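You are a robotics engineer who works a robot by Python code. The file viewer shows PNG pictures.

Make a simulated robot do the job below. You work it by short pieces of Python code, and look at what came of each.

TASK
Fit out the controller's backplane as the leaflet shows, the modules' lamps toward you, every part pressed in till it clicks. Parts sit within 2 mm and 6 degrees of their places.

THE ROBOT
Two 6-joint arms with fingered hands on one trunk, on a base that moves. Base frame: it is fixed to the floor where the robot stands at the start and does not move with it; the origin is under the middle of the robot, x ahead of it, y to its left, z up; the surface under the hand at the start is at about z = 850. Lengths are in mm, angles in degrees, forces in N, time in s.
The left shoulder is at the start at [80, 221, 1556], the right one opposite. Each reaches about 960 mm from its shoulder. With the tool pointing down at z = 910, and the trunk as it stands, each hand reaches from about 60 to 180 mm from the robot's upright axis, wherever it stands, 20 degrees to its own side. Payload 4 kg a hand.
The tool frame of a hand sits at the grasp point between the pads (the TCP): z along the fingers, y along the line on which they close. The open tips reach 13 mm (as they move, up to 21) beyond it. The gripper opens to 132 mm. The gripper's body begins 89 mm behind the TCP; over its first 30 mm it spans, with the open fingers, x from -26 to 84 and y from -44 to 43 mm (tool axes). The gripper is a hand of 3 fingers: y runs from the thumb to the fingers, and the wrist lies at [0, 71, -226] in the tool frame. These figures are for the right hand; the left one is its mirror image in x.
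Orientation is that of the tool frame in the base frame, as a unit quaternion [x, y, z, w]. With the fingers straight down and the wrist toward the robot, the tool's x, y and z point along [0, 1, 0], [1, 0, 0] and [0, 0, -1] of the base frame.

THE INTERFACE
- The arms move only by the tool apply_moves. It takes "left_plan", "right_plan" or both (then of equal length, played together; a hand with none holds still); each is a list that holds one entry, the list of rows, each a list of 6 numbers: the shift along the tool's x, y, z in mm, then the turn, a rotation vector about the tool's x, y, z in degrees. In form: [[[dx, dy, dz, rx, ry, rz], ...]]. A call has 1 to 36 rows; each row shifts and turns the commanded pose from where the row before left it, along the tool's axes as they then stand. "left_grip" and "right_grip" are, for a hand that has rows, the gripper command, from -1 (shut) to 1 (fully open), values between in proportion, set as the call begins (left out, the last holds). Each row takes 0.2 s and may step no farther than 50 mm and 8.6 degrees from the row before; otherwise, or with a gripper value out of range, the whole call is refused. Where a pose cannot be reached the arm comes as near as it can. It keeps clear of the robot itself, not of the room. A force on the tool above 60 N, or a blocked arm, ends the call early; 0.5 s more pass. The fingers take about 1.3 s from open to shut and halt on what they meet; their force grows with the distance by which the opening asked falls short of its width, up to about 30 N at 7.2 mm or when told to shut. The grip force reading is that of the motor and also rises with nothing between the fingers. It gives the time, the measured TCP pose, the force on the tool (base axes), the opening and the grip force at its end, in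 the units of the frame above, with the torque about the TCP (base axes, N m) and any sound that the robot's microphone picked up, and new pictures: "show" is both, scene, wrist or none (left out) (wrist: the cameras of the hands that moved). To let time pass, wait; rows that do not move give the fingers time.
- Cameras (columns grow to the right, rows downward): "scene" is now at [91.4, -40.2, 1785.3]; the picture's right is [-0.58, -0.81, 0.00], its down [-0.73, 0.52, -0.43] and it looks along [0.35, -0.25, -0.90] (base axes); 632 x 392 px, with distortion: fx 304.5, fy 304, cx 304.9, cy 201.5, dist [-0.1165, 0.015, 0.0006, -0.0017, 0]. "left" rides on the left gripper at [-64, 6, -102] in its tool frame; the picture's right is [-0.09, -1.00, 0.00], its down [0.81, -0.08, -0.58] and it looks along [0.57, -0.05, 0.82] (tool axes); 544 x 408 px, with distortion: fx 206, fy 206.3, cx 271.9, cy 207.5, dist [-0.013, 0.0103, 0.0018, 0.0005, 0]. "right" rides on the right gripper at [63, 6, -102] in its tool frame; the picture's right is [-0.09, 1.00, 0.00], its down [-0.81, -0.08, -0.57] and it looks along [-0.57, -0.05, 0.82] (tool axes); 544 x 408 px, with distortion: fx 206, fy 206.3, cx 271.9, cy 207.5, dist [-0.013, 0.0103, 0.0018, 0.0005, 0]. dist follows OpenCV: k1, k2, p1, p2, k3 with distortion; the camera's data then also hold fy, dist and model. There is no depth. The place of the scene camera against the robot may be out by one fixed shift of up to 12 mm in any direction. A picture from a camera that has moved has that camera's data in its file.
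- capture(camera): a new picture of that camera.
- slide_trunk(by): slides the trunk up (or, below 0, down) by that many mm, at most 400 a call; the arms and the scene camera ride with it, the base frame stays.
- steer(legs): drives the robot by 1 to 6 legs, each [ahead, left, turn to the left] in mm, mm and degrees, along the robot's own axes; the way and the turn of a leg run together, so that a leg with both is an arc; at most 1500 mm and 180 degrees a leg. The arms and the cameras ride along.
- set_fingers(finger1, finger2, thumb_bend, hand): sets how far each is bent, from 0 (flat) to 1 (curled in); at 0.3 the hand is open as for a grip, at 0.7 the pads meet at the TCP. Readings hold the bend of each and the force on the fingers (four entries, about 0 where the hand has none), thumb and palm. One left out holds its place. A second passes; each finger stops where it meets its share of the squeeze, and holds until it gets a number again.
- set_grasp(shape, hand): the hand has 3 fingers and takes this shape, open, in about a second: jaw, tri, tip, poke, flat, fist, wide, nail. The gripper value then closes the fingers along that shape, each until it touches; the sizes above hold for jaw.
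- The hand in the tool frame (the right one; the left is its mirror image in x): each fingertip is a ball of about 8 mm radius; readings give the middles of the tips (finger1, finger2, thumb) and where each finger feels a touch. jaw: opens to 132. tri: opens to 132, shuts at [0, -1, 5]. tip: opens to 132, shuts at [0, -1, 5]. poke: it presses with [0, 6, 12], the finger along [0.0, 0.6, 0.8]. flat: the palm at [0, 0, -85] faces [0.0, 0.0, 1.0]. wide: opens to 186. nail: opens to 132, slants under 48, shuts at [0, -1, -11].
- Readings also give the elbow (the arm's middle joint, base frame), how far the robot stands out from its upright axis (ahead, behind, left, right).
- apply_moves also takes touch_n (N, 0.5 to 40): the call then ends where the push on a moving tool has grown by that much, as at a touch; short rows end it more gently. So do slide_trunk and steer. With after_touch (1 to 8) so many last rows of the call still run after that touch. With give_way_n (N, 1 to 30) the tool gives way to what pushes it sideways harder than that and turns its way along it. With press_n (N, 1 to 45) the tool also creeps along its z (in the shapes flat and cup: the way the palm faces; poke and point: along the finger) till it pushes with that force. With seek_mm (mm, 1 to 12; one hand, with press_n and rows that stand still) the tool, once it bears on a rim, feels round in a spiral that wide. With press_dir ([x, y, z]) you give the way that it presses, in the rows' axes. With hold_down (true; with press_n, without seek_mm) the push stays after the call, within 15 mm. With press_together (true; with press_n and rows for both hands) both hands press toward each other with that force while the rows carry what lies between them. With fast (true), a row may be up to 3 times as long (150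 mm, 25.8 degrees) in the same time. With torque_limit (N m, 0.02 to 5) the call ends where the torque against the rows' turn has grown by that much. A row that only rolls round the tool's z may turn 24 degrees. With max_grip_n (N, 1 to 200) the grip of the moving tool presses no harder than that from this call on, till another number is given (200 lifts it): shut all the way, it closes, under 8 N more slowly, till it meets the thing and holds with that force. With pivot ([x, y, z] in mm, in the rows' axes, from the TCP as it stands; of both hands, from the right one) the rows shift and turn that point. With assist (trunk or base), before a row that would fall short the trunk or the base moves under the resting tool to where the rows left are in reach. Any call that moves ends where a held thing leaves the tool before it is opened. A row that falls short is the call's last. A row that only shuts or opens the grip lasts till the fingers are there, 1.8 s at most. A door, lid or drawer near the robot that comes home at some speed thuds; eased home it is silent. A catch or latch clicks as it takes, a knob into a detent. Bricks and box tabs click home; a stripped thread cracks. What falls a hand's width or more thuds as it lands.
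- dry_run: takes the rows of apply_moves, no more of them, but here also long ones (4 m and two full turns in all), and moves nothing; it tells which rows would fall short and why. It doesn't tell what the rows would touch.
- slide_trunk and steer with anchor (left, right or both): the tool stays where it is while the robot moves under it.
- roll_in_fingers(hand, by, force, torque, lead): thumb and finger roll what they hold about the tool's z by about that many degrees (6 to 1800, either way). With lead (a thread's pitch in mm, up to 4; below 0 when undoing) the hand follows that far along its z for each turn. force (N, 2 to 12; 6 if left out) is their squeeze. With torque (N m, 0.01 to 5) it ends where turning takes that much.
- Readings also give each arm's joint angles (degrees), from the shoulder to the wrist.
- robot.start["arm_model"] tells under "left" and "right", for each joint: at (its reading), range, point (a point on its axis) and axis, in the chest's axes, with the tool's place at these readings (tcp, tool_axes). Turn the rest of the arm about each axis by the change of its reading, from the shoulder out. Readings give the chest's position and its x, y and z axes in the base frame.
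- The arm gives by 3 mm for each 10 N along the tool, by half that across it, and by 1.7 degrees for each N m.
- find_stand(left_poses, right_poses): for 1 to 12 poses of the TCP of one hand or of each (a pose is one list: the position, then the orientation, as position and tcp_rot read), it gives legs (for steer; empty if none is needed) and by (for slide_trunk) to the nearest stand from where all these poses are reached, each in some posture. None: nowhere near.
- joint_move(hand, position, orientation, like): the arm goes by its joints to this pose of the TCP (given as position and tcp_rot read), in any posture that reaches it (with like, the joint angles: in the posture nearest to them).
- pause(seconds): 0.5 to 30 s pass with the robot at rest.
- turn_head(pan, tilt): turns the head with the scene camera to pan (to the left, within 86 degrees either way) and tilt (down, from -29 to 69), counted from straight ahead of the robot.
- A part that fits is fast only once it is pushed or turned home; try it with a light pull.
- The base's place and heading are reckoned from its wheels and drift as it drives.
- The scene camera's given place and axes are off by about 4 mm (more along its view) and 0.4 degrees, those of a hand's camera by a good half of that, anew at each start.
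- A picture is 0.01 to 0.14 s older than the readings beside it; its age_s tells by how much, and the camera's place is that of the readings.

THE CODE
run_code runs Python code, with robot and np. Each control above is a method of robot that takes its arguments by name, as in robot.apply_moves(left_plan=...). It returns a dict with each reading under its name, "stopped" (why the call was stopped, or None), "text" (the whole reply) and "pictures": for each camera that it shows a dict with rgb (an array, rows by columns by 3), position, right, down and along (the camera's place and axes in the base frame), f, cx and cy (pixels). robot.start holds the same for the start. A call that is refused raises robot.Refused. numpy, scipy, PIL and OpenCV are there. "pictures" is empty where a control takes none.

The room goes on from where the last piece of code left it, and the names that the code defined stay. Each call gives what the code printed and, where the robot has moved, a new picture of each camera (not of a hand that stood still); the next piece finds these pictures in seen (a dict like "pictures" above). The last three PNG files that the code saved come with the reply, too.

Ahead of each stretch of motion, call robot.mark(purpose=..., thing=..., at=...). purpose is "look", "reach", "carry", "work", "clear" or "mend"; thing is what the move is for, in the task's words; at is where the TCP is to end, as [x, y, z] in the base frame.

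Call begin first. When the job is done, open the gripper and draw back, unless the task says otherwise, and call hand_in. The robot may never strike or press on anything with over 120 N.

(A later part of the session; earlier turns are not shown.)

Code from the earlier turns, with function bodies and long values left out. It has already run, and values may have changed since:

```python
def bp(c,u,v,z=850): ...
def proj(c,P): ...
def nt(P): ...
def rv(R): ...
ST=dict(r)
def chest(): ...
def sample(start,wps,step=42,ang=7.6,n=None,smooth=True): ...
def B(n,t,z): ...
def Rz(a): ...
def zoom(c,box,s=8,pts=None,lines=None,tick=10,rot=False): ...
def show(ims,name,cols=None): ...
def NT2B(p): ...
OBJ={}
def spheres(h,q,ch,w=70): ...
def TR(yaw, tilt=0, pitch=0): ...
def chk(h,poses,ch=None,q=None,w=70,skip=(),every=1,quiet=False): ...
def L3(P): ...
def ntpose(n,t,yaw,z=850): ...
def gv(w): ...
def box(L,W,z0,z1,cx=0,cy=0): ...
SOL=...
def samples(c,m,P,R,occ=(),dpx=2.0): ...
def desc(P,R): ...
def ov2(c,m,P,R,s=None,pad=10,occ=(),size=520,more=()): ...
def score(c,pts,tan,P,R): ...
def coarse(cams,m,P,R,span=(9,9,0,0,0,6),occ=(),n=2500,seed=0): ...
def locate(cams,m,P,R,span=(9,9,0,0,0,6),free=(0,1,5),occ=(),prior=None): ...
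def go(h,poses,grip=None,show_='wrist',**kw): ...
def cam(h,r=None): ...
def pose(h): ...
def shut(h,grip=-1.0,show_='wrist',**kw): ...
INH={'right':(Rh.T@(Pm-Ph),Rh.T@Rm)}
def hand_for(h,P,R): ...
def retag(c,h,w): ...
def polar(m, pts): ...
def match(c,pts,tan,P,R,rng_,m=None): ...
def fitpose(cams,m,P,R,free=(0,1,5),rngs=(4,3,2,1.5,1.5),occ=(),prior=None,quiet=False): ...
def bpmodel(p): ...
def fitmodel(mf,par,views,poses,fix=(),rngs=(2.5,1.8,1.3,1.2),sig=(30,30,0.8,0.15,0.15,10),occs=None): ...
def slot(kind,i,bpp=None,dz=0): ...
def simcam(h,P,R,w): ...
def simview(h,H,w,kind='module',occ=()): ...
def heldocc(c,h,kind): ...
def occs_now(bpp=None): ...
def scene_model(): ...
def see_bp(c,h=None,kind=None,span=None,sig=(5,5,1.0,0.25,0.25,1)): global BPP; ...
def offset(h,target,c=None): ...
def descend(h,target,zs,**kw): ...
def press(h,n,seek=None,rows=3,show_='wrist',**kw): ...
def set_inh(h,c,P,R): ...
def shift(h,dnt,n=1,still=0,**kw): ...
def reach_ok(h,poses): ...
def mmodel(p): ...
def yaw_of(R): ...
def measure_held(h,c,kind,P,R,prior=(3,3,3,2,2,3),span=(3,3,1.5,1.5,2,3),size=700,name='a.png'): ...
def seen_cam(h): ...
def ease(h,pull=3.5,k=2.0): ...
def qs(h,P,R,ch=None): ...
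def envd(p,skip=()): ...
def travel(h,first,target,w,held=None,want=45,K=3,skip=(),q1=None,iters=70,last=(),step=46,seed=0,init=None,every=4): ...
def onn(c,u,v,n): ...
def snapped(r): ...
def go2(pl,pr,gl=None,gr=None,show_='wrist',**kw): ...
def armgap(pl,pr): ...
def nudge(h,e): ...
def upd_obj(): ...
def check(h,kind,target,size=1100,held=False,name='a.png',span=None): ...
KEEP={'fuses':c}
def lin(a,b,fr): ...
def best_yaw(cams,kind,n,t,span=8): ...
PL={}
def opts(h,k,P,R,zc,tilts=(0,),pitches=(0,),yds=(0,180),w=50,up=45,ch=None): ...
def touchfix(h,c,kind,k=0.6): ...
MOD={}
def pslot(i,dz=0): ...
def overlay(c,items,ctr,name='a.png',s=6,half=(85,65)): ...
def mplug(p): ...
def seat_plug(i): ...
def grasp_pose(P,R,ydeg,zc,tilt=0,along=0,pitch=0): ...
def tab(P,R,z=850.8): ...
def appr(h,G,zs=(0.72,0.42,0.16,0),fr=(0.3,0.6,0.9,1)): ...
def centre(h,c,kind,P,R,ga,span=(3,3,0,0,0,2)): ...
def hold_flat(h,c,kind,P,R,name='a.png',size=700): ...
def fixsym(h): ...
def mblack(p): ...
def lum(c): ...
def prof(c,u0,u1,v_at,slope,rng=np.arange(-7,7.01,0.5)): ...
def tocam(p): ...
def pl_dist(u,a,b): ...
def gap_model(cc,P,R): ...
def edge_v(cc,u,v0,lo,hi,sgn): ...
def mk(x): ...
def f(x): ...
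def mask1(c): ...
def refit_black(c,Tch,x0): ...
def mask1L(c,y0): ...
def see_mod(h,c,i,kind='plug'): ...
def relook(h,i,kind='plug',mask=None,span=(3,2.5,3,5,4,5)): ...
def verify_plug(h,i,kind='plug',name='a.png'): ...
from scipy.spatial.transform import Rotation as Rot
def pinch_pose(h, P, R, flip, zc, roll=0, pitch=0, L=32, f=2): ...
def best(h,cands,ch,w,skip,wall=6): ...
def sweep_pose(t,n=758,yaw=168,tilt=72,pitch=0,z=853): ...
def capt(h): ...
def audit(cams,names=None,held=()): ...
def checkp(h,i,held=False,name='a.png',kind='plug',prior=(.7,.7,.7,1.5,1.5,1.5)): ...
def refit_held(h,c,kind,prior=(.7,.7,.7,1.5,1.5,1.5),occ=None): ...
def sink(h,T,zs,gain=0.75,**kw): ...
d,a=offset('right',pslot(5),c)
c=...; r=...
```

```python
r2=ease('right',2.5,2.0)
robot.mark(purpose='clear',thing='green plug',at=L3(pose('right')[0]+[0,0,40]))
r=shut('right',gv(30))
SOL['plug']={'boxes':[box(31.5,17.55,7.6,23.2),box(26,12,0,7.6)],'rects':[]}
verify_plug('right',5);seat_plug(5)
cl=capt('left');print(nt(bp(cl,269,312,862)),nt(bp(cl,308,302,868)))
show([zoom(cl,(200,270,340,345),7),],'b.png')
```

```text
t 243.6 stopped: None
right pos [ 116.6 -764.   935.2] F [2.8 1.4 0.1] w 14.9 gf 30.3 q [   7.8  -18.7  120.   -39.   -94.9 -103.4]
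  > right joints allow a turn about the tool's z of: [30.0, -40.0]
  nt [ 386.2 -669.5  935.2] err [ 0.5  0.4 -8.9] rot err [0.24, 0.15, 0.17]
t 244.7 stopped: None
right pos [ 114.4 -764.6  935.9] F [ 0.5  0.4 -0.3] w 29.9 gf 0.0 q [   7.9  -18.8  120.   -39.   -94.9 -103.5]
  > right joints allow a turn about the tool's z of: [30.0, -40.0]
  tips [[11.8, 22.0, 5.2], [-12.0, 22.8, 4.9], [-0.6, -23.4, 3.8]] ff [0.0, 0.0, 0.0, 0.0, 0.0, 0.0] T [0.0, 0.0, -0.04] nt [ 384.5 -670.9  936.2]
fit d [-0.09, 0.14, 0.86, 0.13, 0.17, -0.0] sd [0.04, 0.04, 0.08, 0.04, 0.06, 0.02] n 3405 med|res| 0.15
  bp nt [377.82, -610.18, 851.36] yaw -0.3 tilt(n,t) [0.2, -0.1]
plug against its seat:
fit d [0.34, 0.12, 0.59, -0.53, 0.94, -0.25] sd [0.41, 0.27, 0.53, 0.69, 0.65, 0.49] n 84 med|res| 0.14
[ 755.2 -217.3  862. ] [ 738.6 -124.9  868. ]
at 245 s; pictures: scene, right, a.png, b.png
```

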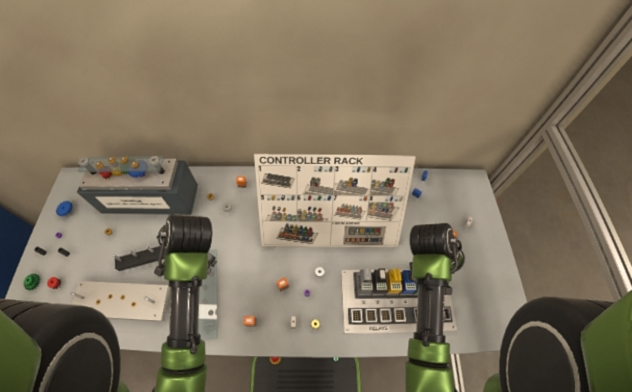

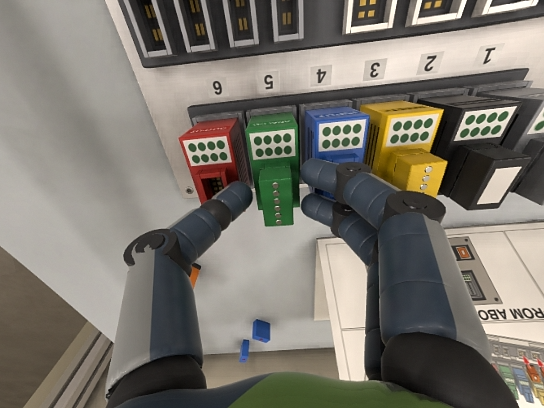

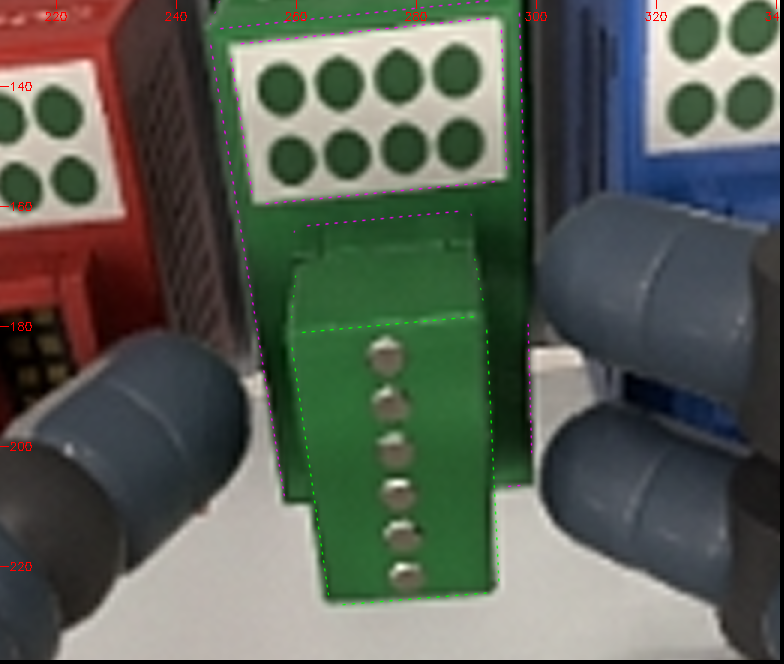

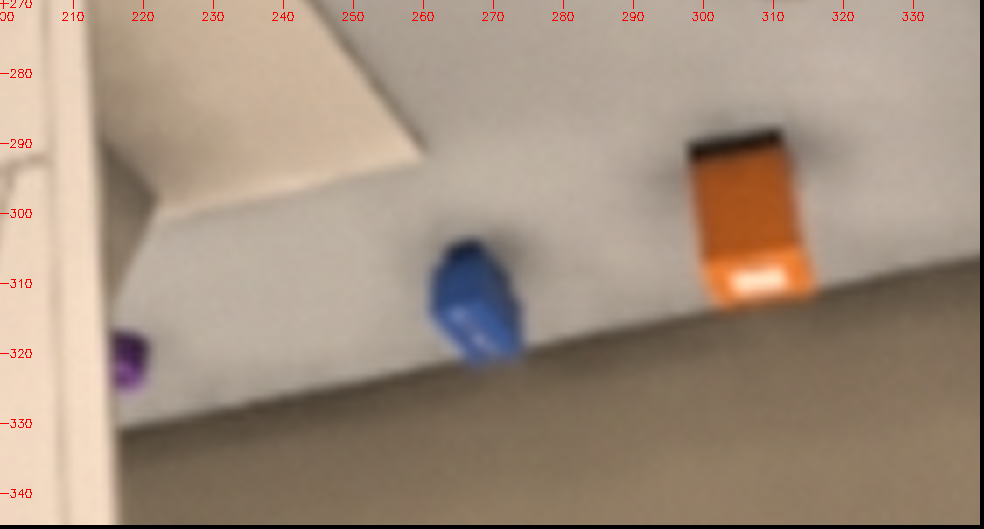

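```python
PL['blue']=best_yaw([cl],'plug',755,-217);print('table edge',nt(bp(cl,220,330.5,850)),nt(bp(cl,335,307,850)))
ims=[ov2(cl,'plug',*PL['blue'],size=400)]
for k,(u,v,hw) in (('grey1',(462,76,70)),('black1',(482,188,55)),('leftE',(83,51,45)),('leftD',(318,146,28)),('black1',(392,148,40)),('leftD',(250,53,30)),('fuses',(169,182,28))):
    ims.append(zoom(KEEP[k],(u-hw,v-hw,u+hw,v+hw),int(200/hw)))
show(ims,'a.png',cols=4)
```

```text
fit d [3.52, -1.79, -2.28] sd [1.59, 0.79, 3.86] n 35 med|res| 0.08
nt [755.06, -219.91, 850.0] yaw -2.6 tilt(n,t) [0.0, 0.0]
table edge [ 812.5 -377.4  850. ] [810.5 -81.4 850. ]
at 245 s; pictures: a.png
```

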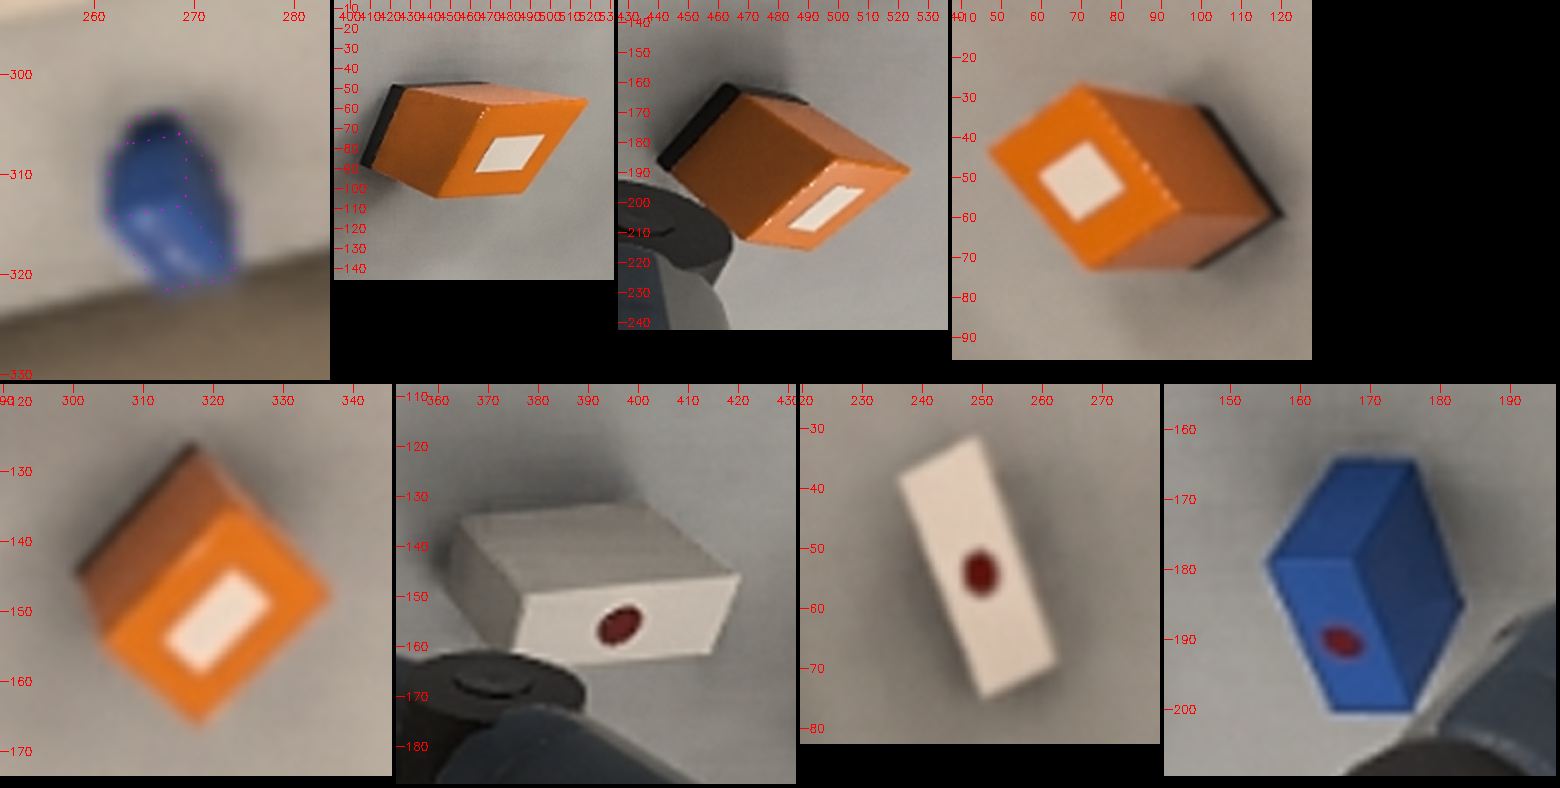

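```python
views=[KEEP['grey1'],KEEP['black1'],KEEP['leftE'],KEEP['leftD']];ps0=[]
for c_,(u,v) in zip(views,((479,83),(496,202),(70,51),(321,151))):
    p=nt(bp(c_,u,v,886.5));print(p);ps0.append(tab(*best_yaw([c_],'relay',p[0],p[1],span=4)))
def mrelay(p): return {'boxes':[box(p['Lb'],p['Wb'],0,p['hb']),box(p['L'],p['W'],p['hb'],p['H'])],'rects':[(p['ll'],p['lw'],p['H']+0.2,0,0)]}
RP,ps_=fitmodel(mrelay,dict(Lb=28.3,Wb=22.3,hb=4,L=27.5,W=21.5,H=36,ll=15,lw=9),views,ps0,sig=(5,5,.7,.2,.2,5),rngs=(3,2.5,1.8,1.3,1.2))
SOL['relay']=mrelay(RP)
ims=[ov2(c_,'relay',*p,size=380) for c_,p in zip(views,ps_)]
RL={'rel4':ps_[1],'rel3':ps_[2],'rel2':ps_[3]}
views=[KEEP['black1'],KEEP['leftD'],KEEP['fuses'],KEEP['fuses']];ps0=[]
for c_,(u,v) in zip(views,((396,156),(250,54),(166,190),(97,201))):
    p=nt(bp(c_,u,v,882.5));print(p);ps0.append(tab(*best_yaw([c_],'fuse',p[0],p[1],span=5)))
def mfuse(p): return {'boxes':[box(p['L'],p['W'],0,p['H'])],'rects':[]}
FP,ps_=fitmodel(mfuse,dict(L=27.5,W=12,H=32),views,ps0,sig=(5,5,.7,.2,.2,5),rngs=(3,2.5,1.8,1.3,1.2))
SOL['fuse']=mfuse(FP);FU=dict(zip(('fw2','fw1','fb1','fb2'),ps_))
ims+=[ov2(c_,'fuse',*p,size=380) for c_,p in zip(views,ps_)]
show(ims,'a.png',cols=4)
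```

```text
[ 531.2 -799.   886.5]
fit d [-0.1, 0.06, -0.07] sd [0.13, 0.06, 0.3] n 196 med|res| 0.23
nt [530.31, -799.22, 850.0] yaw 43.5 tilt(n,t) [0.0, 0.0]
[ 525.8 -796.6  886.5]
fit d [0.23, 0.77, -1.05] sd [0.13, 0.27, 0.58] n 127 med|res| 0.11
nt [526.14, -796.72, 850.0] yaw 42.8 tilt(n,t) [0.0, 0.0]
[ 274.9 -196.9  886.5]
fit d [0.3, -0.25, 0.45] sd [0.21, 0.12, 0.7] n 125 med|res| 0.29
nt [275.48, -196.15, 850.0] yaw 90.5 tilt(n,t) [0.0, 0.0]
[ 378.  -278.3  886.5]
fit d [0.4, 0.19, 1.04] sd [0.26, 0.25, 1.48] n 75 med|res| 0.18
nt [377.81, -279.0, 850.0] yaw 118.6 tilt(n,t) [0.0, 0.0]
{'Lb': '26.99±0.30', 'Wb': '21.41±0.21', 'hb': '6.48±0.20', 'L': '27.09±0.16', 'W': '21.37±0.11', 'H': '36.91±0.22', 'll': '15.34±0.41', 'lw': '8.60±0.25'}
nt [528.62, -800.23, 851.01] yaw 43.4 tilt(n,t) [-0.0, 0.0]
nt [527.74, -800.6, 851.61] yaw 42.9 tilt(n,t) [-0.1, 0.1]
nt [275.48, -195.59, 850.22] yaw 90.2 tilt(n,t) [0.1, 0.1]
nt [377.47, -279.09, 850.66] yaw 117.8 tilt(n,t) [-0.0, 0.0]
[ 577.1 -879.8  882.5]
fit d [-0.54, 0.27, -0.24] sd [0.23, 0.17, 0.91] n 90 med|res| 0.11
nt [577.32, -879.83, 850.0] yaw 151.8 tilt(n,t) [0.0, 0.0]
[ 274.1 -311.8  882.5]
fit d [0.91, 0.48, -0.39] sd [0.38, 0.16, 1.34] n 57 med|res| 0.03
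nt [274.82, -312.21, 850.0] yaw -1.0 tilt(n,t) [0.0, 0.0]
[ 683.  -723.1  882.5]
fit d [0.85, -0.1, 0.19] sd [0.55, 0.3, 1.85] n 59 med|res| 0.17
nt [683.53, -723.08, 850.0] yaw 50.9 tilt(n,t) [0.0, 0.0]
[ 750.  -760.2  882.5]
fit d [0.56, 0.17, 0.01] sd [0.67, 0.24, 0.89] n 77 med|res| 0.07
nt [754.63, -764.2, 850.0] yaw 160.1 tilt(n,t) [0.0, 0.0]
{'L': '28.28±0.32', 'W': '11.96±0.17', 'H': '26.61±0.33'}
nt [575.86, -875.77, 850.73] yaw 150.1 tilt(n,t) [-0.0, -0.0]
nt [273.72, -312.7, 850.83] yaw -1.3 tilt(n,t) [-0.0, 0.1]
nt [688.56, -721.83, 850.78] yaw 49.5 tilt(n,t) [-0.0, 0.0]
nt [761.6, -764.52, 851.12] yaw 160.4 tilt(n,t) [-0.0, 0.0]
at 245 s; pictures: a.png
```

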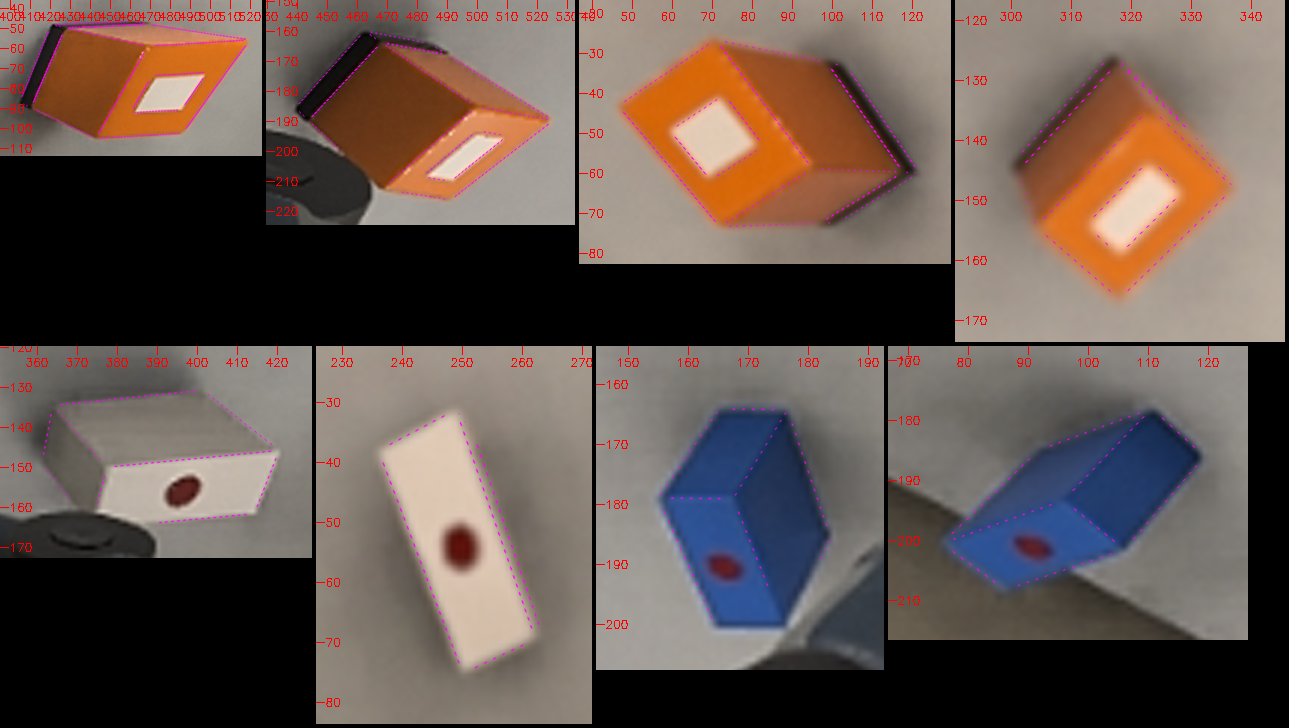

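```python
def setobj(k,P,R,L,W,H): p=nt(P);OBJ[k]=(p[0],p[1],yaw_of(R),L,W,H)
RL['rel1']=tab(*best_yaw([cl],'relay',734,-123,span=8))
for k in RL: setobj(k,*RL[k],28,22,38)
for k in FU: setobj(k,*FU[k],28,12,28)
OBJ['knob2']=(422,-385,0,30,30,22);OBJ['nut3']=(272,-375,0,22,22,14);OBJ['purple2']=(357,-352,0,16,16,14)
def pinch_pose(h,P,R,flip,zc,roll=0,pitch=0,L=31.5,f=2):
    sx=(12 if h=='left' else -12)*(1 if f==2 else -1);a=np.degrees(np.arcsin(sx/(L+13.)))
    Rt=TR(yaw_of(R)+flip,roll,pitch)@Rz(a)
    return P+R@[0,0,zc]-Rt@np.array([sx/2,-0.6,3.6]),Rt
def clearall(h,q,ch=None,w=70,skip=(),n=5):
    c_,rad,names=spheres(h,q,ch or chest(),w);out={}
    for k,d in envd(c_,skip).items():
        d=d-rad
        for i,a in enumerate(names): out[a+'-'+k]=min(out.get(a+'-'+k,1e9),d[i])
    return ['%s %.0f'%(k,v) for k,v in sorted(out.items(),key=lambda a:a[1])[:n]]
Pb=ntpose(753,-217,-1,850.7)
for ro in (-24,-28,-32):
  for pi in (0,5):
    G=pinch_pose('left',*Pb,180,15.4,ro,pi,f=1);Gi=pinch_pose('left',*pslot(4),0,15.4,ro,pi,f=1)
    for q in qs('left',*G): print(ro,pi,q,clearall('left',q,w=44))
    for q in qs('left',*Gi): print('     ins',q,clearall('left',q,w=44,skip=('blue',),n=3))
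```

```text
fit d [0.44, -0.75, -2.55] sd [0.43, 0.78, 2.57] n 74 med|res| 0.14
nt [730.46, -125.4, 850.0] yaw 81.8 tilt(n,t) [0.0, 0.0]
-24 0 [  -2.1   33.8   41.    13.7  -36.8 -163.2] ['finger-wall -5', 'finger-table 6', 'wrist-board 7', 'hand-wall 9', 'fore-board 14']
     ins [-66.1  14.5  82.5 -31.6 -72.8 -87.3] ['finger-pgreen 3', 'finger-green 8', 'finger-yellow 18']
-24 5 [  -2.4   29.1   47.8   11.8  -34.  -160.2] ['wrist-board -3', 'finger-wall -0', 'finger-table 5', 'fore-board 12', 'hand-wall 19']
     ins [-68.5  13.7  82.6 -37.6 -73.  -82.5] ['finger-pgreen 2', 'finger-green 6', 'finger-yellow 17']
-28 0 [  -0.5   34.4   38.9   21.1  -36.2 -168.1] ['finger-wall -5', 'finger-table 6', 'hand-wall 9', 'wrist-board 21', 'finger-board 25']
     ins [-65.3  12.3  84.6 -30.3 -69.3 -85.7] ['finger-pgreen 4', 'finger-green 10', 'finger-yellow 18']
-28 5 [  -0.9   29.6   46.2   19.3  -33.4 -165. ] ['finger-wall -0', 'finger-table 5', 'wrist-board 12', 'hand-wall 19', 'finger-board 22']
     ins [-67.8  11.5  84.7 -36.7 -69.6 -80.5] ['finger-pgreen 3', 'finger-green 8', 'finger-yellow 17']
     ins [-64.6  10.2  86.3 -29.1 -65.6 -84.1] ['finger-pgreen 5', 'finger-green 12', 'finger-yellow 18']
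-32 5 [   0.7   30.2   43.9   27.2  -33.  -170.3] ['finger-wall -0', 'finger-table 5', 'hand-wall 19', 'finger-board 22', 'cam-rel1 23']
     ins [-67.1   9.4  86.4 -35.9 -66.  -78.3] ['finger-pgreen 3', 'finger-green 10', 'finger-yellow 17']
at 245 s; pictures: none, as the robot has not moved
```

```python
ims=[]
def enh(im): 
    a=im.astype(float);lo,hi=np.percentile(a,2),np.percentile(a,90);return np.clip((a-lo)/(hi-lo)*255,0,255).astype(np.uint8)
for k,bx in (('grey1',(170,230,380,400)),('black1',(0,0,210,170)),('fuses',(0,150,210,320))):
    c_=KEEP[k];ls=[]
    for n,col in ((800,(255,0,0)),(830,(0,255,0))):
        for t in np.arange(-2000,-900,40): 
            a=proj(c_,[B(n,t,0),B(n,t+12,0)]);ls.append((a[0],a[1],col))
    for t in np.arange(-1020,-600,20):
        a=proj(c_,[B(810,t,850),B(810,t+6,850)]);ls.append((a[0],a[1],(0,0,255)))
    ims.append(enh(zoom(c_,bx,3,lines=ls,tick=20)))
show(ims,'a.png',cols=2)
```

```text
at 245 s; pictures: a.png
```

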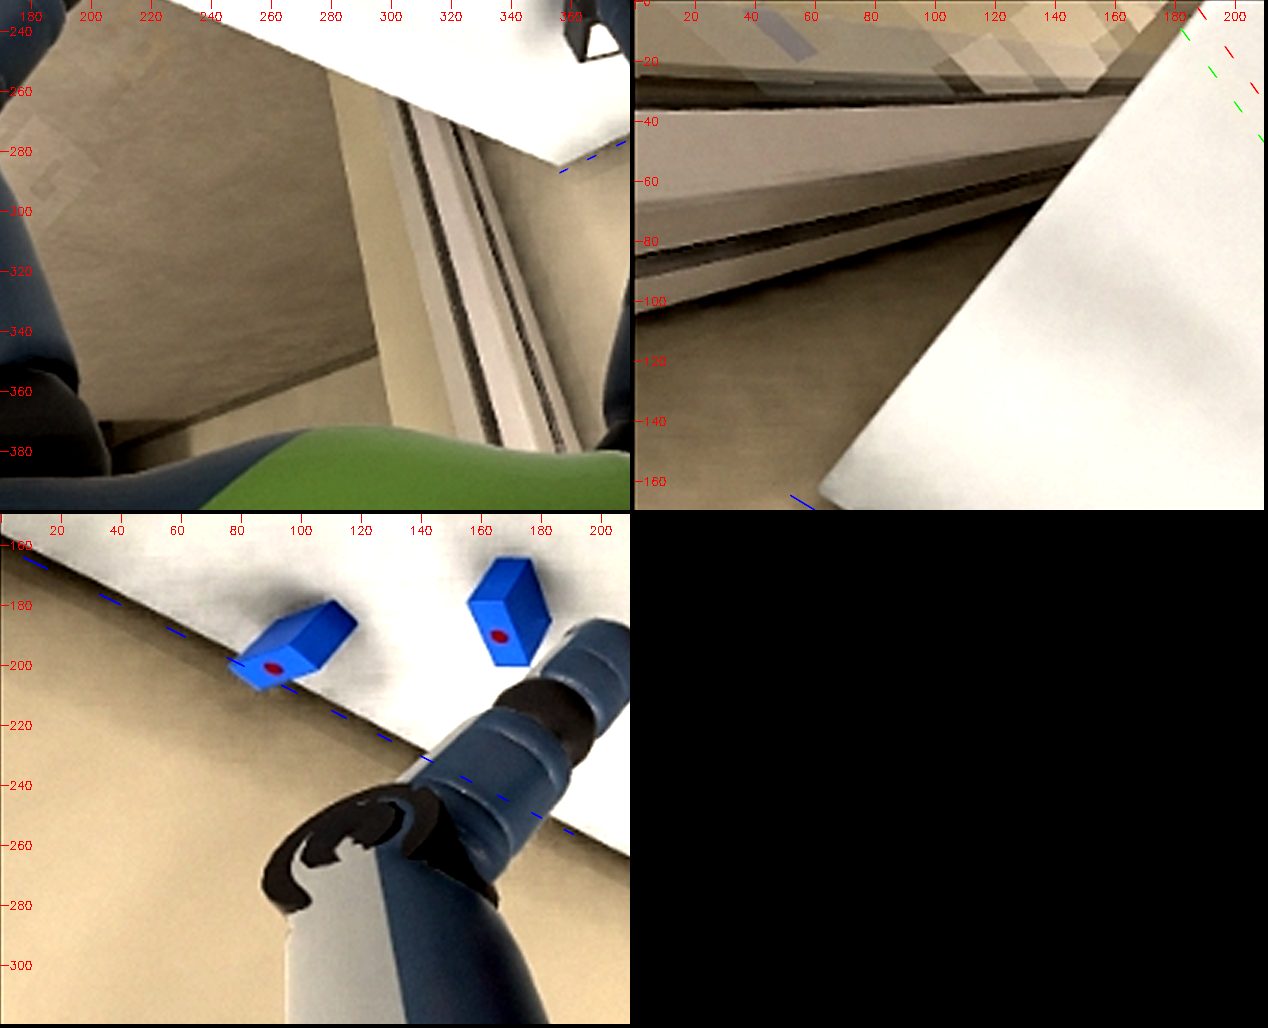

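```python
Pb=ntpose(750,-217,-1,850.7);OBJ['pblue']=(750,-217,0,32,18,24)
BLa=(180,15.4,-28,5,31.5,1)
G=pinch_pose('left',*Pb,*BLa);pre=(G[0]+NT2B(np.array([-12,22,48.])),G[1]);print(nt(pre[0]),qs('left',*pre))
pl=travel('left',[],pre,46,want=30,K=2,every=2)
P,R=pose('right');n=len(pl)
pr=sample(pose('right'),[(P+[0,0,42],R),(B(340,-780,990),TR(75)),(B(270,-900,1000),TR(50))],n=n)
chk('right',pr,w=30,every=3);print(armgap(pl,pr),reach_ok('left',pl),reach_ok('right',pr))
```

```text
[ 738.7 -198.5  920.1] [array([   1.5,   23.7,   63.9,   17.2,  -45.4, -162.7])]
path cost 71 clear [67, 73, 80, 88, 96, 99, 99, 91, 80, 71, 63, 56, 51, 47, 44, 41, 38, 36, 36, 36, 35, 37, 35, 34, 35, 35, 24, 14]
0 [444.4 -79.  989.1] [   0.5  -14.6  125.7  -28.9  -86.8 -127.6] e0.0 98 finger-shafts
2 [ 521.7 -103.5  976.5] [   2.4   -6.   115.7  -17.   -78.4 -135.3] e0.0 77 finger-board
4 [ 599.4 -124.5  961. ] [   4.3    3.4  101.9   -3.7  -68.6 -146.4] e0.0 41 finger-board
6 [ 672.7 -153.7  938.8] [   4.    13.1   84.3    7.5  -57.6 -155.9] e0.0 37 finger-board
8 [ 738.7 -198.5  920.1] [   1.5   23.7   64.    17.2  -45.4 -162.7] e0.0 14 finger-wall
worst (14.3, 'finger-wall', 8) max e 0.0 min margin 3
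rows 9
0 [ 384.5 -670.9  970.3] [   7.9  -17.   124.1  -39.6  -99.7 -107.4] e0.0 19 finger-pgreen
3 [ 352.7 -751.7  988.1] [  25.8  -16.1  126.3  -38.9  -97.2 -113.8] e0.0 50 finger-red
6 [ 306.5 -842.6  995.6] [  45.2  -10.5  122.8  -38.2  -96.5 -117.5] e0.0 112 finger-red
8 [ 270. -900. 1000.] [  56.1   -4.8  118.   -38.7  -98.1 -117. ] e0.0 103 finger-fence
worst (19.1, 'finger-pgreen', 0) max e 0.0 min margin 8
[295, 293, 288, 288, 292, 302, 316, 333, 354] True True
at 245 s; pictures: scene
```

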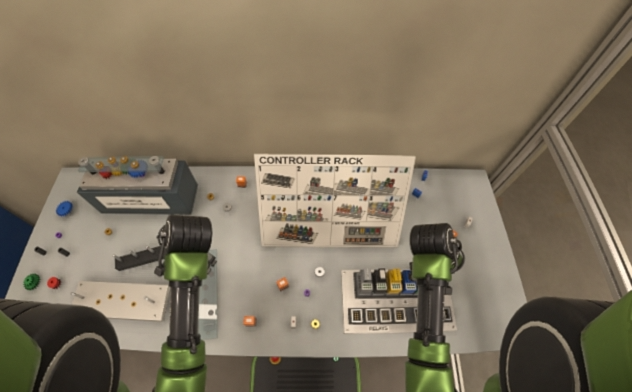

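```python
pl=pl[:-1]+lin(pl[-2],pl[-1],(0.65,1));n=len(pl)
P,R=pose('right');pr=sample(pose('right'),[(P+[0,0,42],R),(B(340,-780,990),TR(75)),(B(270,-900,1000),TR(50))],n=n)
robot.mark(purpose='reach',thing='blue plug',at=L3(G[0]))
r=go2(pl,pr,gl=46)
cl=cam('left',r);KEEP['blue1']=cl;KEEP['rightE']=cam('right',r)
PL['blue']=locate([cl],'plug',*Pb,span=(9,7,0,0,0,10));show([ov2(cl,'plug',*PL['blue'])],'a.png')
```

```text
t 247.4 stopped: None
left pos [ 616.5 -452.8  918.9] F [ 0.5 -0.5  0.5] w 46.4 gf 0.0 q [   1.6   22.2   66.6   16.9  -46.3 -162.5]
right pos [ -73.8 -936.7  999.5] F [-0.9  0.3 -0.4] w 29.5 gf 0.1 q [  56.8   -5.6  119.2  -38.2  -98.1 -117.3]
  > left joints allow a turn about the tool's z of: [0.0, -110.0]
  > right joints allow a turn about the tool's z of: [20.0, -50.0]
   left nt [ 739.2 -197.7  919.5] err [ 0.6  0.8 -0.7]
   right nt [ 271.8 -898.9  999.4] err [ 1.8  1.1 -0.6]
fit d [-0.04, 0.46, 1.04] sd [0.19, 0.21, 1.12] n 104 med|res| 0.20
   nt [751.69, -217.96, 850.7] yaw 2.2 tilt(n,t) [0.0, 0.0]
at 247 s; pictures: scene, right, left, a.png
```

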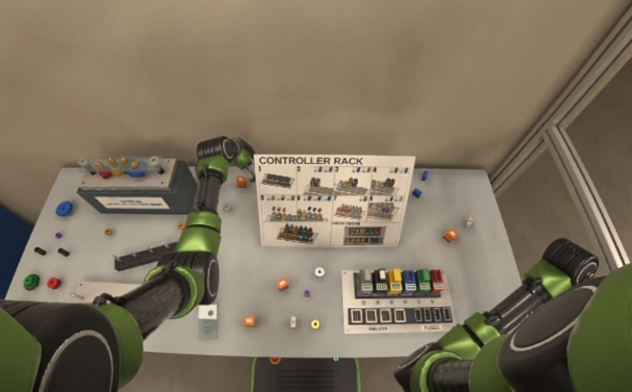

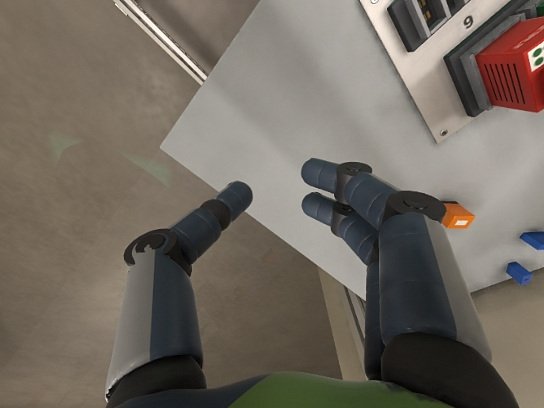

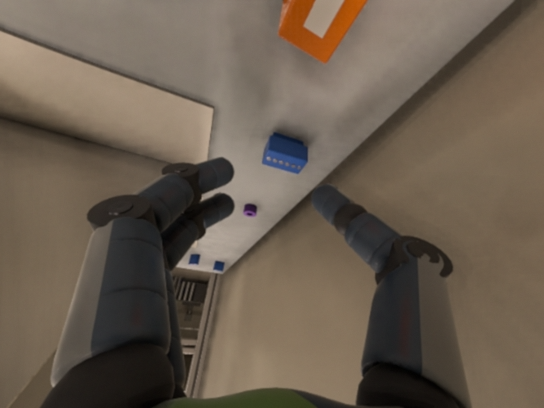

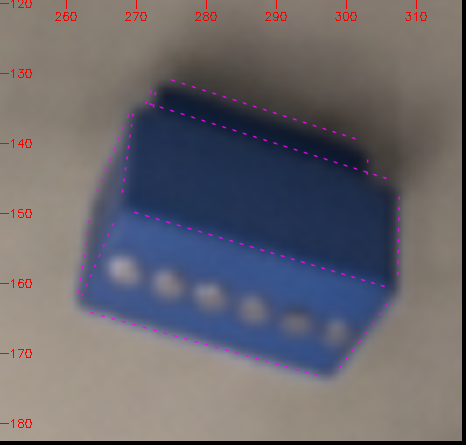

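```python
ls=[]
for n,col in ((805,(255,0,0)),(820,(0,255,0)),(835,(0,0,255))):
    for z in np.arange(860,1400,40):
        a=proj(cl,[B(n,-1060,z),B(n,-1060,z+12)]);ls.append((a[0],a[1],col))
show([enh(zoom(cl,(170,250,250,390),7,lines=ls))],'a.png')
print([nt(bp(cl,u,v,850)) for u,v in ((224,273),(300,201.5),(400,110),(500,14))])
G=pinch_pose('left',*PL['blue'],*BLa);q=qs('left',*G)[0];print(q,clearall('left',q,w=44,skip=('pblue',)))
RL['rel1']=locate([cl],'relay',*RL['rel1'],span=(8,8,0,0,0,8));setobj('rel1',*RL['rel1'],28,22,38);show([ov2(cl,'relay',*RL['rel1'])],'b.png')
```

```text
[array([  811.3, -1001.9,   850. ]), array([ 809.4, -306. ,  850. ]), array([ 810.4, -160.7,  850. ]), array([ 808.6, -109.3,  850. ])]
[  -1.3   27.6   49.8   14.3  -33.9 -158. ] ['finger-wall 3', 'wrist-board 4', 'finger-table 5', 'fore-board 20', 'finger-board 21']
fit d [0.14, -0.01, -0.26] sd [0.07, 0.06, 0.47] n 129 med|res| 0.16
   nt [727.79, -124.16, 850.8] yaw 84.8 tilt(n,t) [0.0, 0.0]
at 247 s; pictures: a.png, b.png
```

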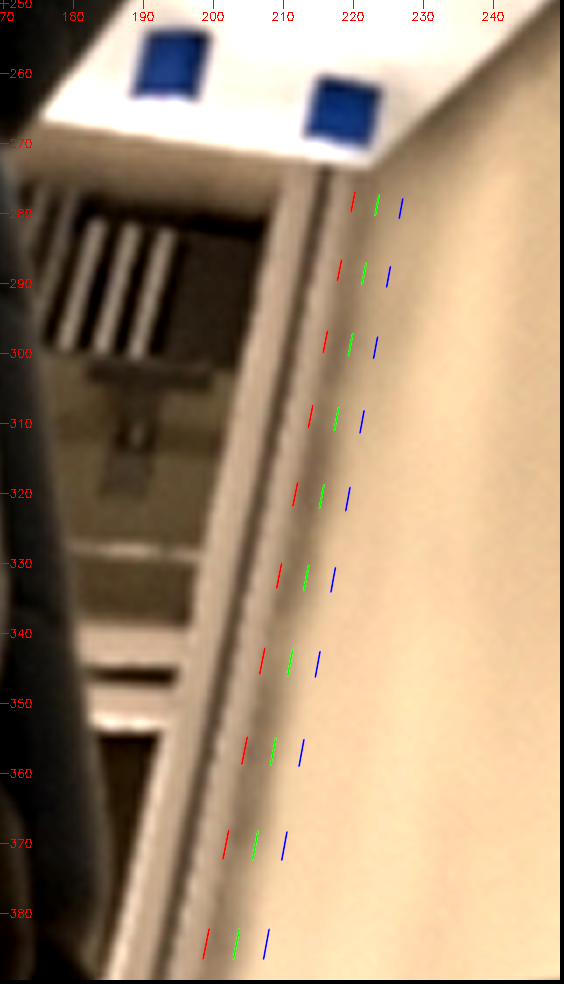

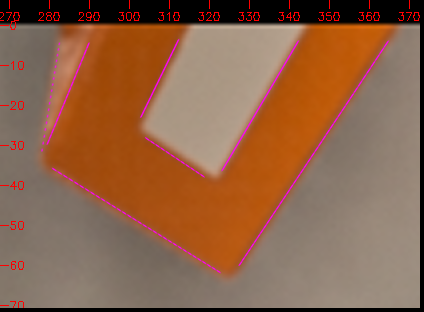

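```python
BLa=(180,15.4,-30,5,31.5,1)
G=pinch_pose('left',*PL['blue'],*BLa);P,R=pose('left')
side=NT2B(np.array([0,1,0.]))
ps=[(G[0]+[0,0,z]+side*z*0.35+NT2B(np.array([-z*0.1,0,0])),l[1]) for z,l in zip((38,27,16,7,0),lin((P,R),G,(0.3,0.6,0.9,1,1)))]
chk('left',ps,w=46,skip=('pblue',))
r=go('left',ps,touch_n=7)
def centre2(h,c,kind,P,R,ga,span=(3,3,0,0,0,2),name='a.png'):
    P,R=coarse([c],kind,*tab(P,R),span,n=800);P,R=fitpose([c],kind,P,R,(0,1,2,5),(2,1.5,1.2),prior=(5,5,0.8,5));print('  ',desc(P,R))
    G=pinch_pose(h,P,R,*ga);Ph,Rh=c['tcp'];e=Rh.T@(G[0]-Ph);print('  ',h,'e',e,'rot',np.degrees(rv(Rh.T@G[1])))
    print('  tips in part',((np.array(ST[h+'_fingertips'])@Rh.T+Ph-P)@R).round(1).tolist())
    if name: show([ov2(c,kind,P,R,pad=35,size=700)],name)
    return P,R,e
cl=cam('left',r);Pq,Rq,e=centre2('left',cl,'plug',*PL['blue'],BLa)
```

```text
0 [ 748.7 -207.9  910.3] [   0.6   25.2   60.    16.6  -42.5 -161.2] e0.0 5 finger-wall
1 [ 749.8 -211.8  899.3] [   0.3   25.7   57.2   16.9  -40.  -160.4] e0.0 4 finger-wall
2 [ 750.9 -215.6  888.3] [   0.    26.3   54.2   17.2  -37.3 -159.8] e0.0 4 finger-wall
3 [ 751.8 -218.8  879.3] [  -0.3   27.    51.4   17.7  -35.2 -159.9] e0.0 3 finger-wall
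4 [ 752.5 -221.2  872.3] [  -0.6   27.8   49.    18.1  -33.5 -160.4] e0.0 3 finger-wall
worst (2.6, 'finger-wall', 4) max e 0.0 min margin 5
t 250.2 stopped: None
left pos [ 618.3 -481.2  871.9] F [-0.3 -0.5  0.2] w 46.4 gf 0.1 q [  -0.7   26.4   51.6   17.5  -34.8 -159.9]
  > left joints allow a turn about the tool's z of: [0.0, -70.0]
  nt [ 751.5 -222.5  872.1] err [-1.  -1.2 -0.2] rot err [0.19, 0.34, -0.24]
fit d [0.26, -0.72, -0.68, -0.76] sd [0.21, 0.53, 0.34, 0.93] n 152 med|res| 0.28
   nt [751.51, -220.67, 850.12] yaw 1.6 tilt(n,t) [0.0, 0.0]
   left e [ 1.2 -0.3  1.2] rot [0.  0.3 0.5]
  tips in part [[-32.3, -3.2, 13.9], [-25.7, -23.1, 26.0], [31.3, 4.8, 16.7]]
at 250 s; pictures: scene, left, a.png
```

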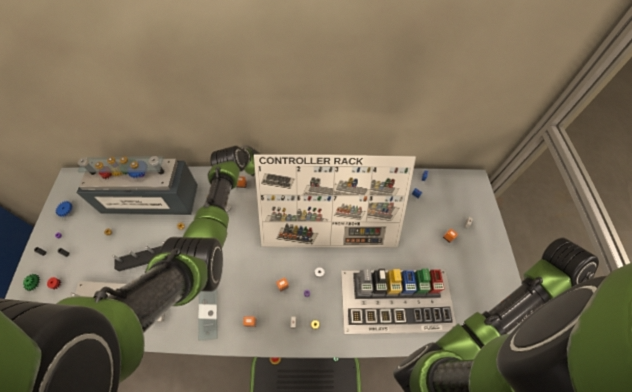

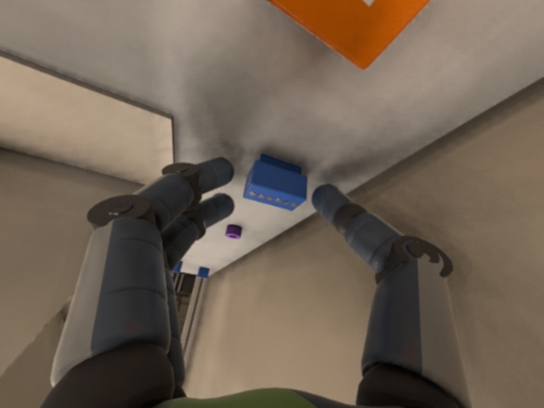

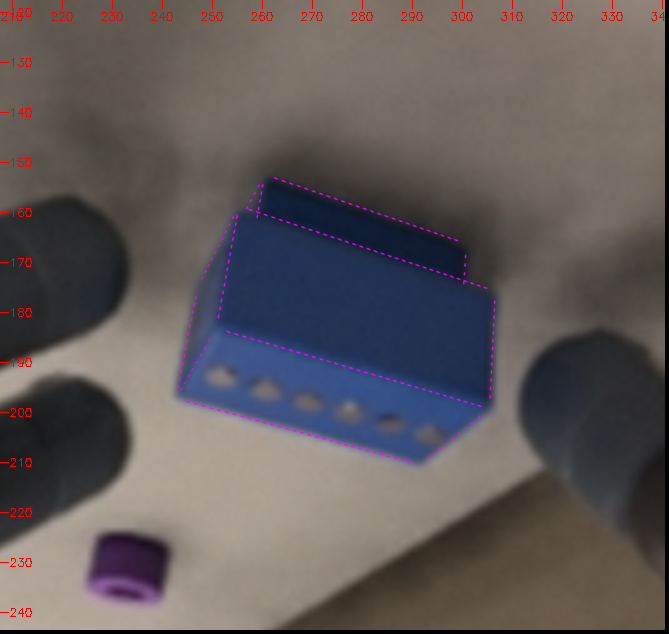

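```python
r=shut('left',gv(17));print(r['left_touch'],r['left_bend'])
cl=cam('left',r);Pq,Rq=hold_flat('left',cl,'plug',Pq,Rq)
def tips_in(h): 
    p,Ri=INH[h];print('  tips in part',((np.array(ST[h+'_fingertips'])-p)@Ri).round(1).tolist(),'touch',[None if t is None else ((np.array(t)-p)@Ri).round(1).tolist() for t in ST.get(h+'_touch',[])],ST[h+'_finger forces'])
tips_in('left')
```

```text
t 251.7 stopped: None
left pos [ 618.3 -481.2  872. ] F [-0.4  0.1  0.2] w 25.1 gf 29.7 q [  -0.7   26.4   51.6   17.5  -34.8 -159.8]
  > left joints allow a turn about the tool's z of: [0.0, -70.0]
  tips [[-12.3, 25.1, 5.5], [11.6, 6.1, 0.1], [0.3, -15.9, 0.5]] ff [20.8, 4.4, 0.0, 0.0, 23.5, 0.0] T [-0.01, 0.01, 0.04] nt [ 751.5 -222.5  872.2]
[[-10.3, 20.7, 6.2], [6.5, 4.0, -2.0], [-2.2, -11.0, 0.8]] [0.6, 0.72, 0.63]
fit d [0.62, -0.93, -0.56, -0.25, -0.22, -1.33] sd [0.42, 0.86, 0.63, 0.73, 0.69, 1.3] n 114 med|res| 0.05
   nt [746.54, -223.98, 850.29] yaw -6.2 tilt(n,t) [-0.2, 0.3]
  inh [-11.2   3.7  19.2]
  tips in part [[-21.9, -1.4, 12.8], [3.9, -9.7, 27.9], [19.5, 8.0, 20.5]] touch [[-17.0, -1.5, 12.9], [3.5, -3.9, 27.1], [14.1, 7.7, 19.4]] [20.8, 4.4, 0.0, 0.0, 23.5, 0.0]
at 252 s; pictures: scene, left, a.png
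```

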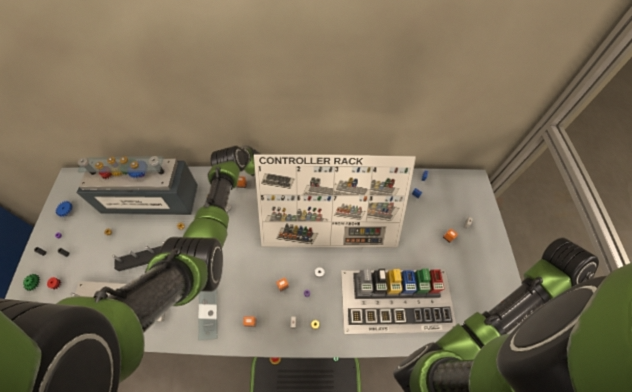

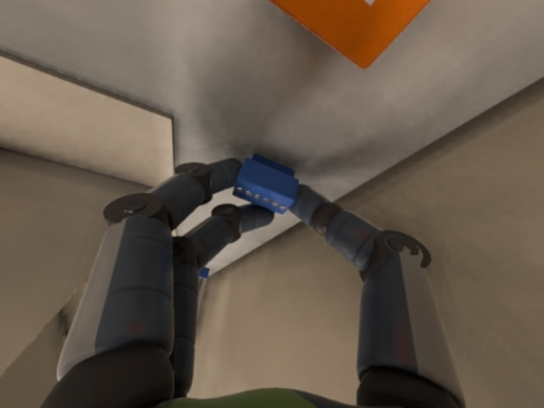

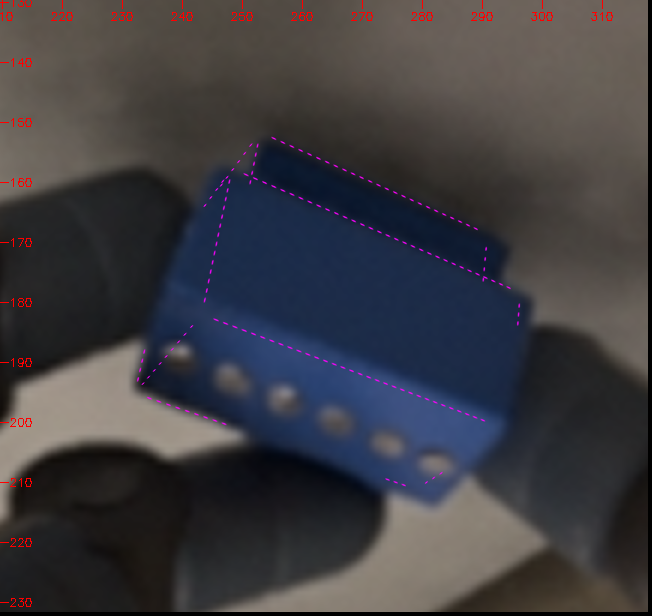

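```python
c=dict(cl);Ph,Rh=c['tcp']
fs=c['fs'];loc=(fs[:,:3]-Ph)@Rh;keep=~(np.arange(len(fs))//21==1);c['fs']=fs[keep]
P,R=coarse([c],'plug',Pq,Rq,(3,4,2,10,6,10),n=9000)
P,R=fitpose([c],'plug',P,R,range(6),(2,1.5,1.2,1.2),prior=(3,2,2,6,6,6));print(desc(P,R));set_inh('left',c,P,R);tips_in('left')
show([enh(ov2(c,'plug',P,R,pad=22,size=800))],'a.png')
```

```text
fit d [0.99, 0.16, 0.11, 0.05, -1.74, 4.41] sd [0.48, 0.66, 0.54, 0.57, 1.28, 1.68] n 133 med|res| 0.13
nt [748.71, -224.09, 851.21] yaw 6.9 tilt(n,t) [-10.5, 4.9]
  inh [-10.    1.8  18.6]
  tips in part [[-21.5, 2.3, 16.0], [4.0, -12.6, 25.6], [21.7, 2.1, 16.5]] touch [[-16.8, 1.2, 15.2], [4.8, -6.7, 25.2], [16.3, 3.1, 16.3]] [20.8, 4.4, 0.0, 0.0, 23.5, 0.0]
at 252 s; pictures: a.png
```

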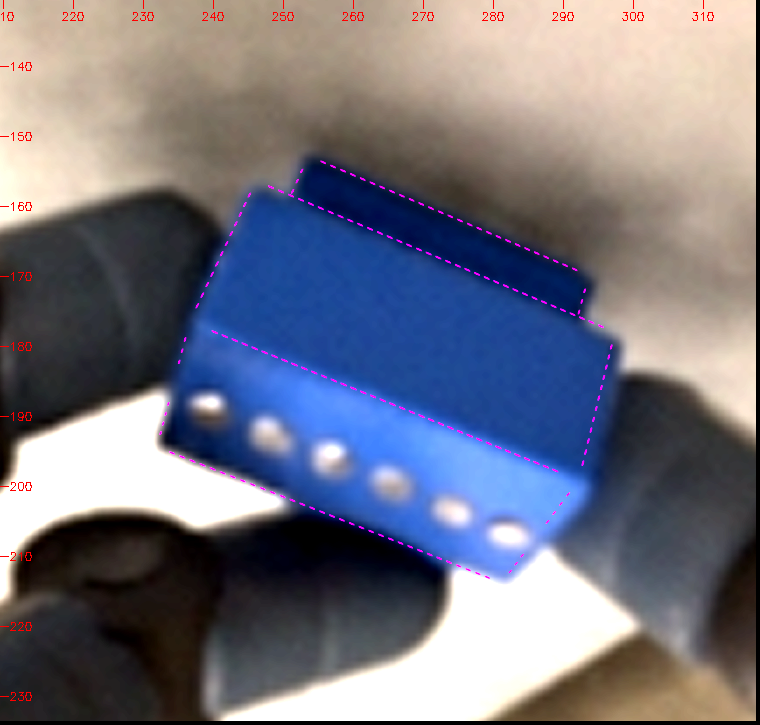

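```python
del OBJ['pblue'];fixsym('left')
T=hand_for('left',*pslot(4,36));print(nt(T[0]),qs('left',*T));Gi=hand_for('left',*pslot(4))
for q in qs('left',*Gi): print('ins',q,clearall('left',q,w=30,skip=('blue',),n=5))
P,R=pose('left')
first=[(P+NT2B(np.array([-3,6,20.])),R),(P+NT2B(np.array([-18,26,52.])),R)]
mid=[(B(640,-135,950),Rot.from_rotvec(rv(T[1]@R.T)*0.3).as_matrix()@R),(B(480,-170,985),Rot.from_rotvec(rv(T[1]@R.T)*0.7).as_matrix()@R),(B(400,-350,1000),T[1]),(B(386,-560,995),T[1])]
pl=sample(pose('left'),first+mid+[T],step=44,ang=8)
chk('left',pl,w=30,every=1);print(len(pl),reach_ok('left',pl),armgap(pl,[pose('right')]))
```

```text
[ 393.6 -631.5  973.8] [array([-62.6,  16.2,  87.3, -23.1, -79.1, -95.5])]
ins [-62.6  15.8  81.9 -23.7 -73.7 -93.1] ['finger-pgreen 4', 'finger-green 10', 'finger-yellow 16', 'finger-pyellow 18', 'finger-red 41']
0 [ 742.7 -207.8  910.1] [   0.9   23.7   62.1   16.1  -43.  -158.5] e0.0 15 finger-wall
1 [ 719.6 -182.   931.8] [   3.8   19.6   72.2   16.9  -50.2 -160.2] e0.0 37 finger-wall
2 [ 687.9 -155.9  940.1] [   7.    15.4   80.    18.3  -55.8 -163.1] e0.0 40 finger-rel1
3 [ 651.5 -136.7  947.1] [   9.7   10.9   87.7   19.2  -60.8 -165.5] e0.0 43 cam-sample
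4 [ 611.2 -137.2  957.7] [  10.3    5.7   96.5   18.5  -65.7 -165.3] e0.0 41 finger-board
5 [ 571.  -144.1  967.3] [  10.1    0.4  104.6   17.7  -69.5 -164.6] e0.0 33 finger-board
6 [ 531.1 -153.6  975.8] [   9.4   -4.9  112.    16.7  -72.3 -163.8] e0.0 45 finger-board
7 [ 491.6 -165.7  983.2] [   7.9  -10.1  118.7   15.5  -74.4 -162.6] e0.0 52 finger-board
8 [ 456.6 -186.9  988.9] [   4.2  -15.1  124.2   13.   -75.1 -159.4] e0.0 70 finger-board
9 [ 434.9 -222.3  993.3] [  -3.7  -17.9  127.4    8.4  -74.8 -152.2] e0.0 83 finger-board
10 [ 420.8 -261.6  996.6] [ -13.1  -18.7  128.7    2.8  -75.2 -143.4] e0.0 96 finger-rel2
11 [ 410.5 -302.2  998.8] [ -22.5  -17.6  128.5   -2.6  -76.6 -134.7] e0.0 98 finger-rel2
12 [ 401.5 -343.1 1000. ] [ -31.3  -15.3  127.    -7.3  -78.8 -126.8] e0.0 108 finger-rel2
13 [ 393.5 -384.3  999.9] [ -39.2  -12.5  124.7  -11.5  -80.6 -119.7] e0.0 109 finger-pgrey
14 [ 388.3 -425.9  999.4] [ -45.7   -8.7  121.2  -14.9  -82.3 -113.8] e0.0 77 finger-pgrey
15 [ 385.5 -467.7  998.5] [ -51.    -4.3  116.6  -17.5  -83.6 -109. ] e0.0 52 finger-pgrey
16 [ 384.6 -509.6  997.2] [ -55.1    0.6  111.2  -19.5  -84.2 -105.2] e0.0 38 finger-pgrey
17 [ 385.6 -551.5  995.4] [ -58.4    5.8  104.8  -21.   -84.1 -101.9] e0.0 37 finger-pblack
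18 [ 388.6 -592.5  988.3] [-60.8  11.   96.9 -22.1 -82.5 -98.7] e0.0 30 finger-pyellow
19 [ 393.6 -631.5  973.8] [-62.6  16.2  87.3 -23.1 -79.1 -95.5] e0.0 30 finger-pyellow
worst (14.8, 'finger-wall', 0) max e 0.0 min margin 1
20 True [351, 349, 346, 340, 329, 318, 311, 307, 310, 322, 316, 279, 244, 212, 184, 161, 138, 119, 103, 83]
at 252 s; pictures: scene
```

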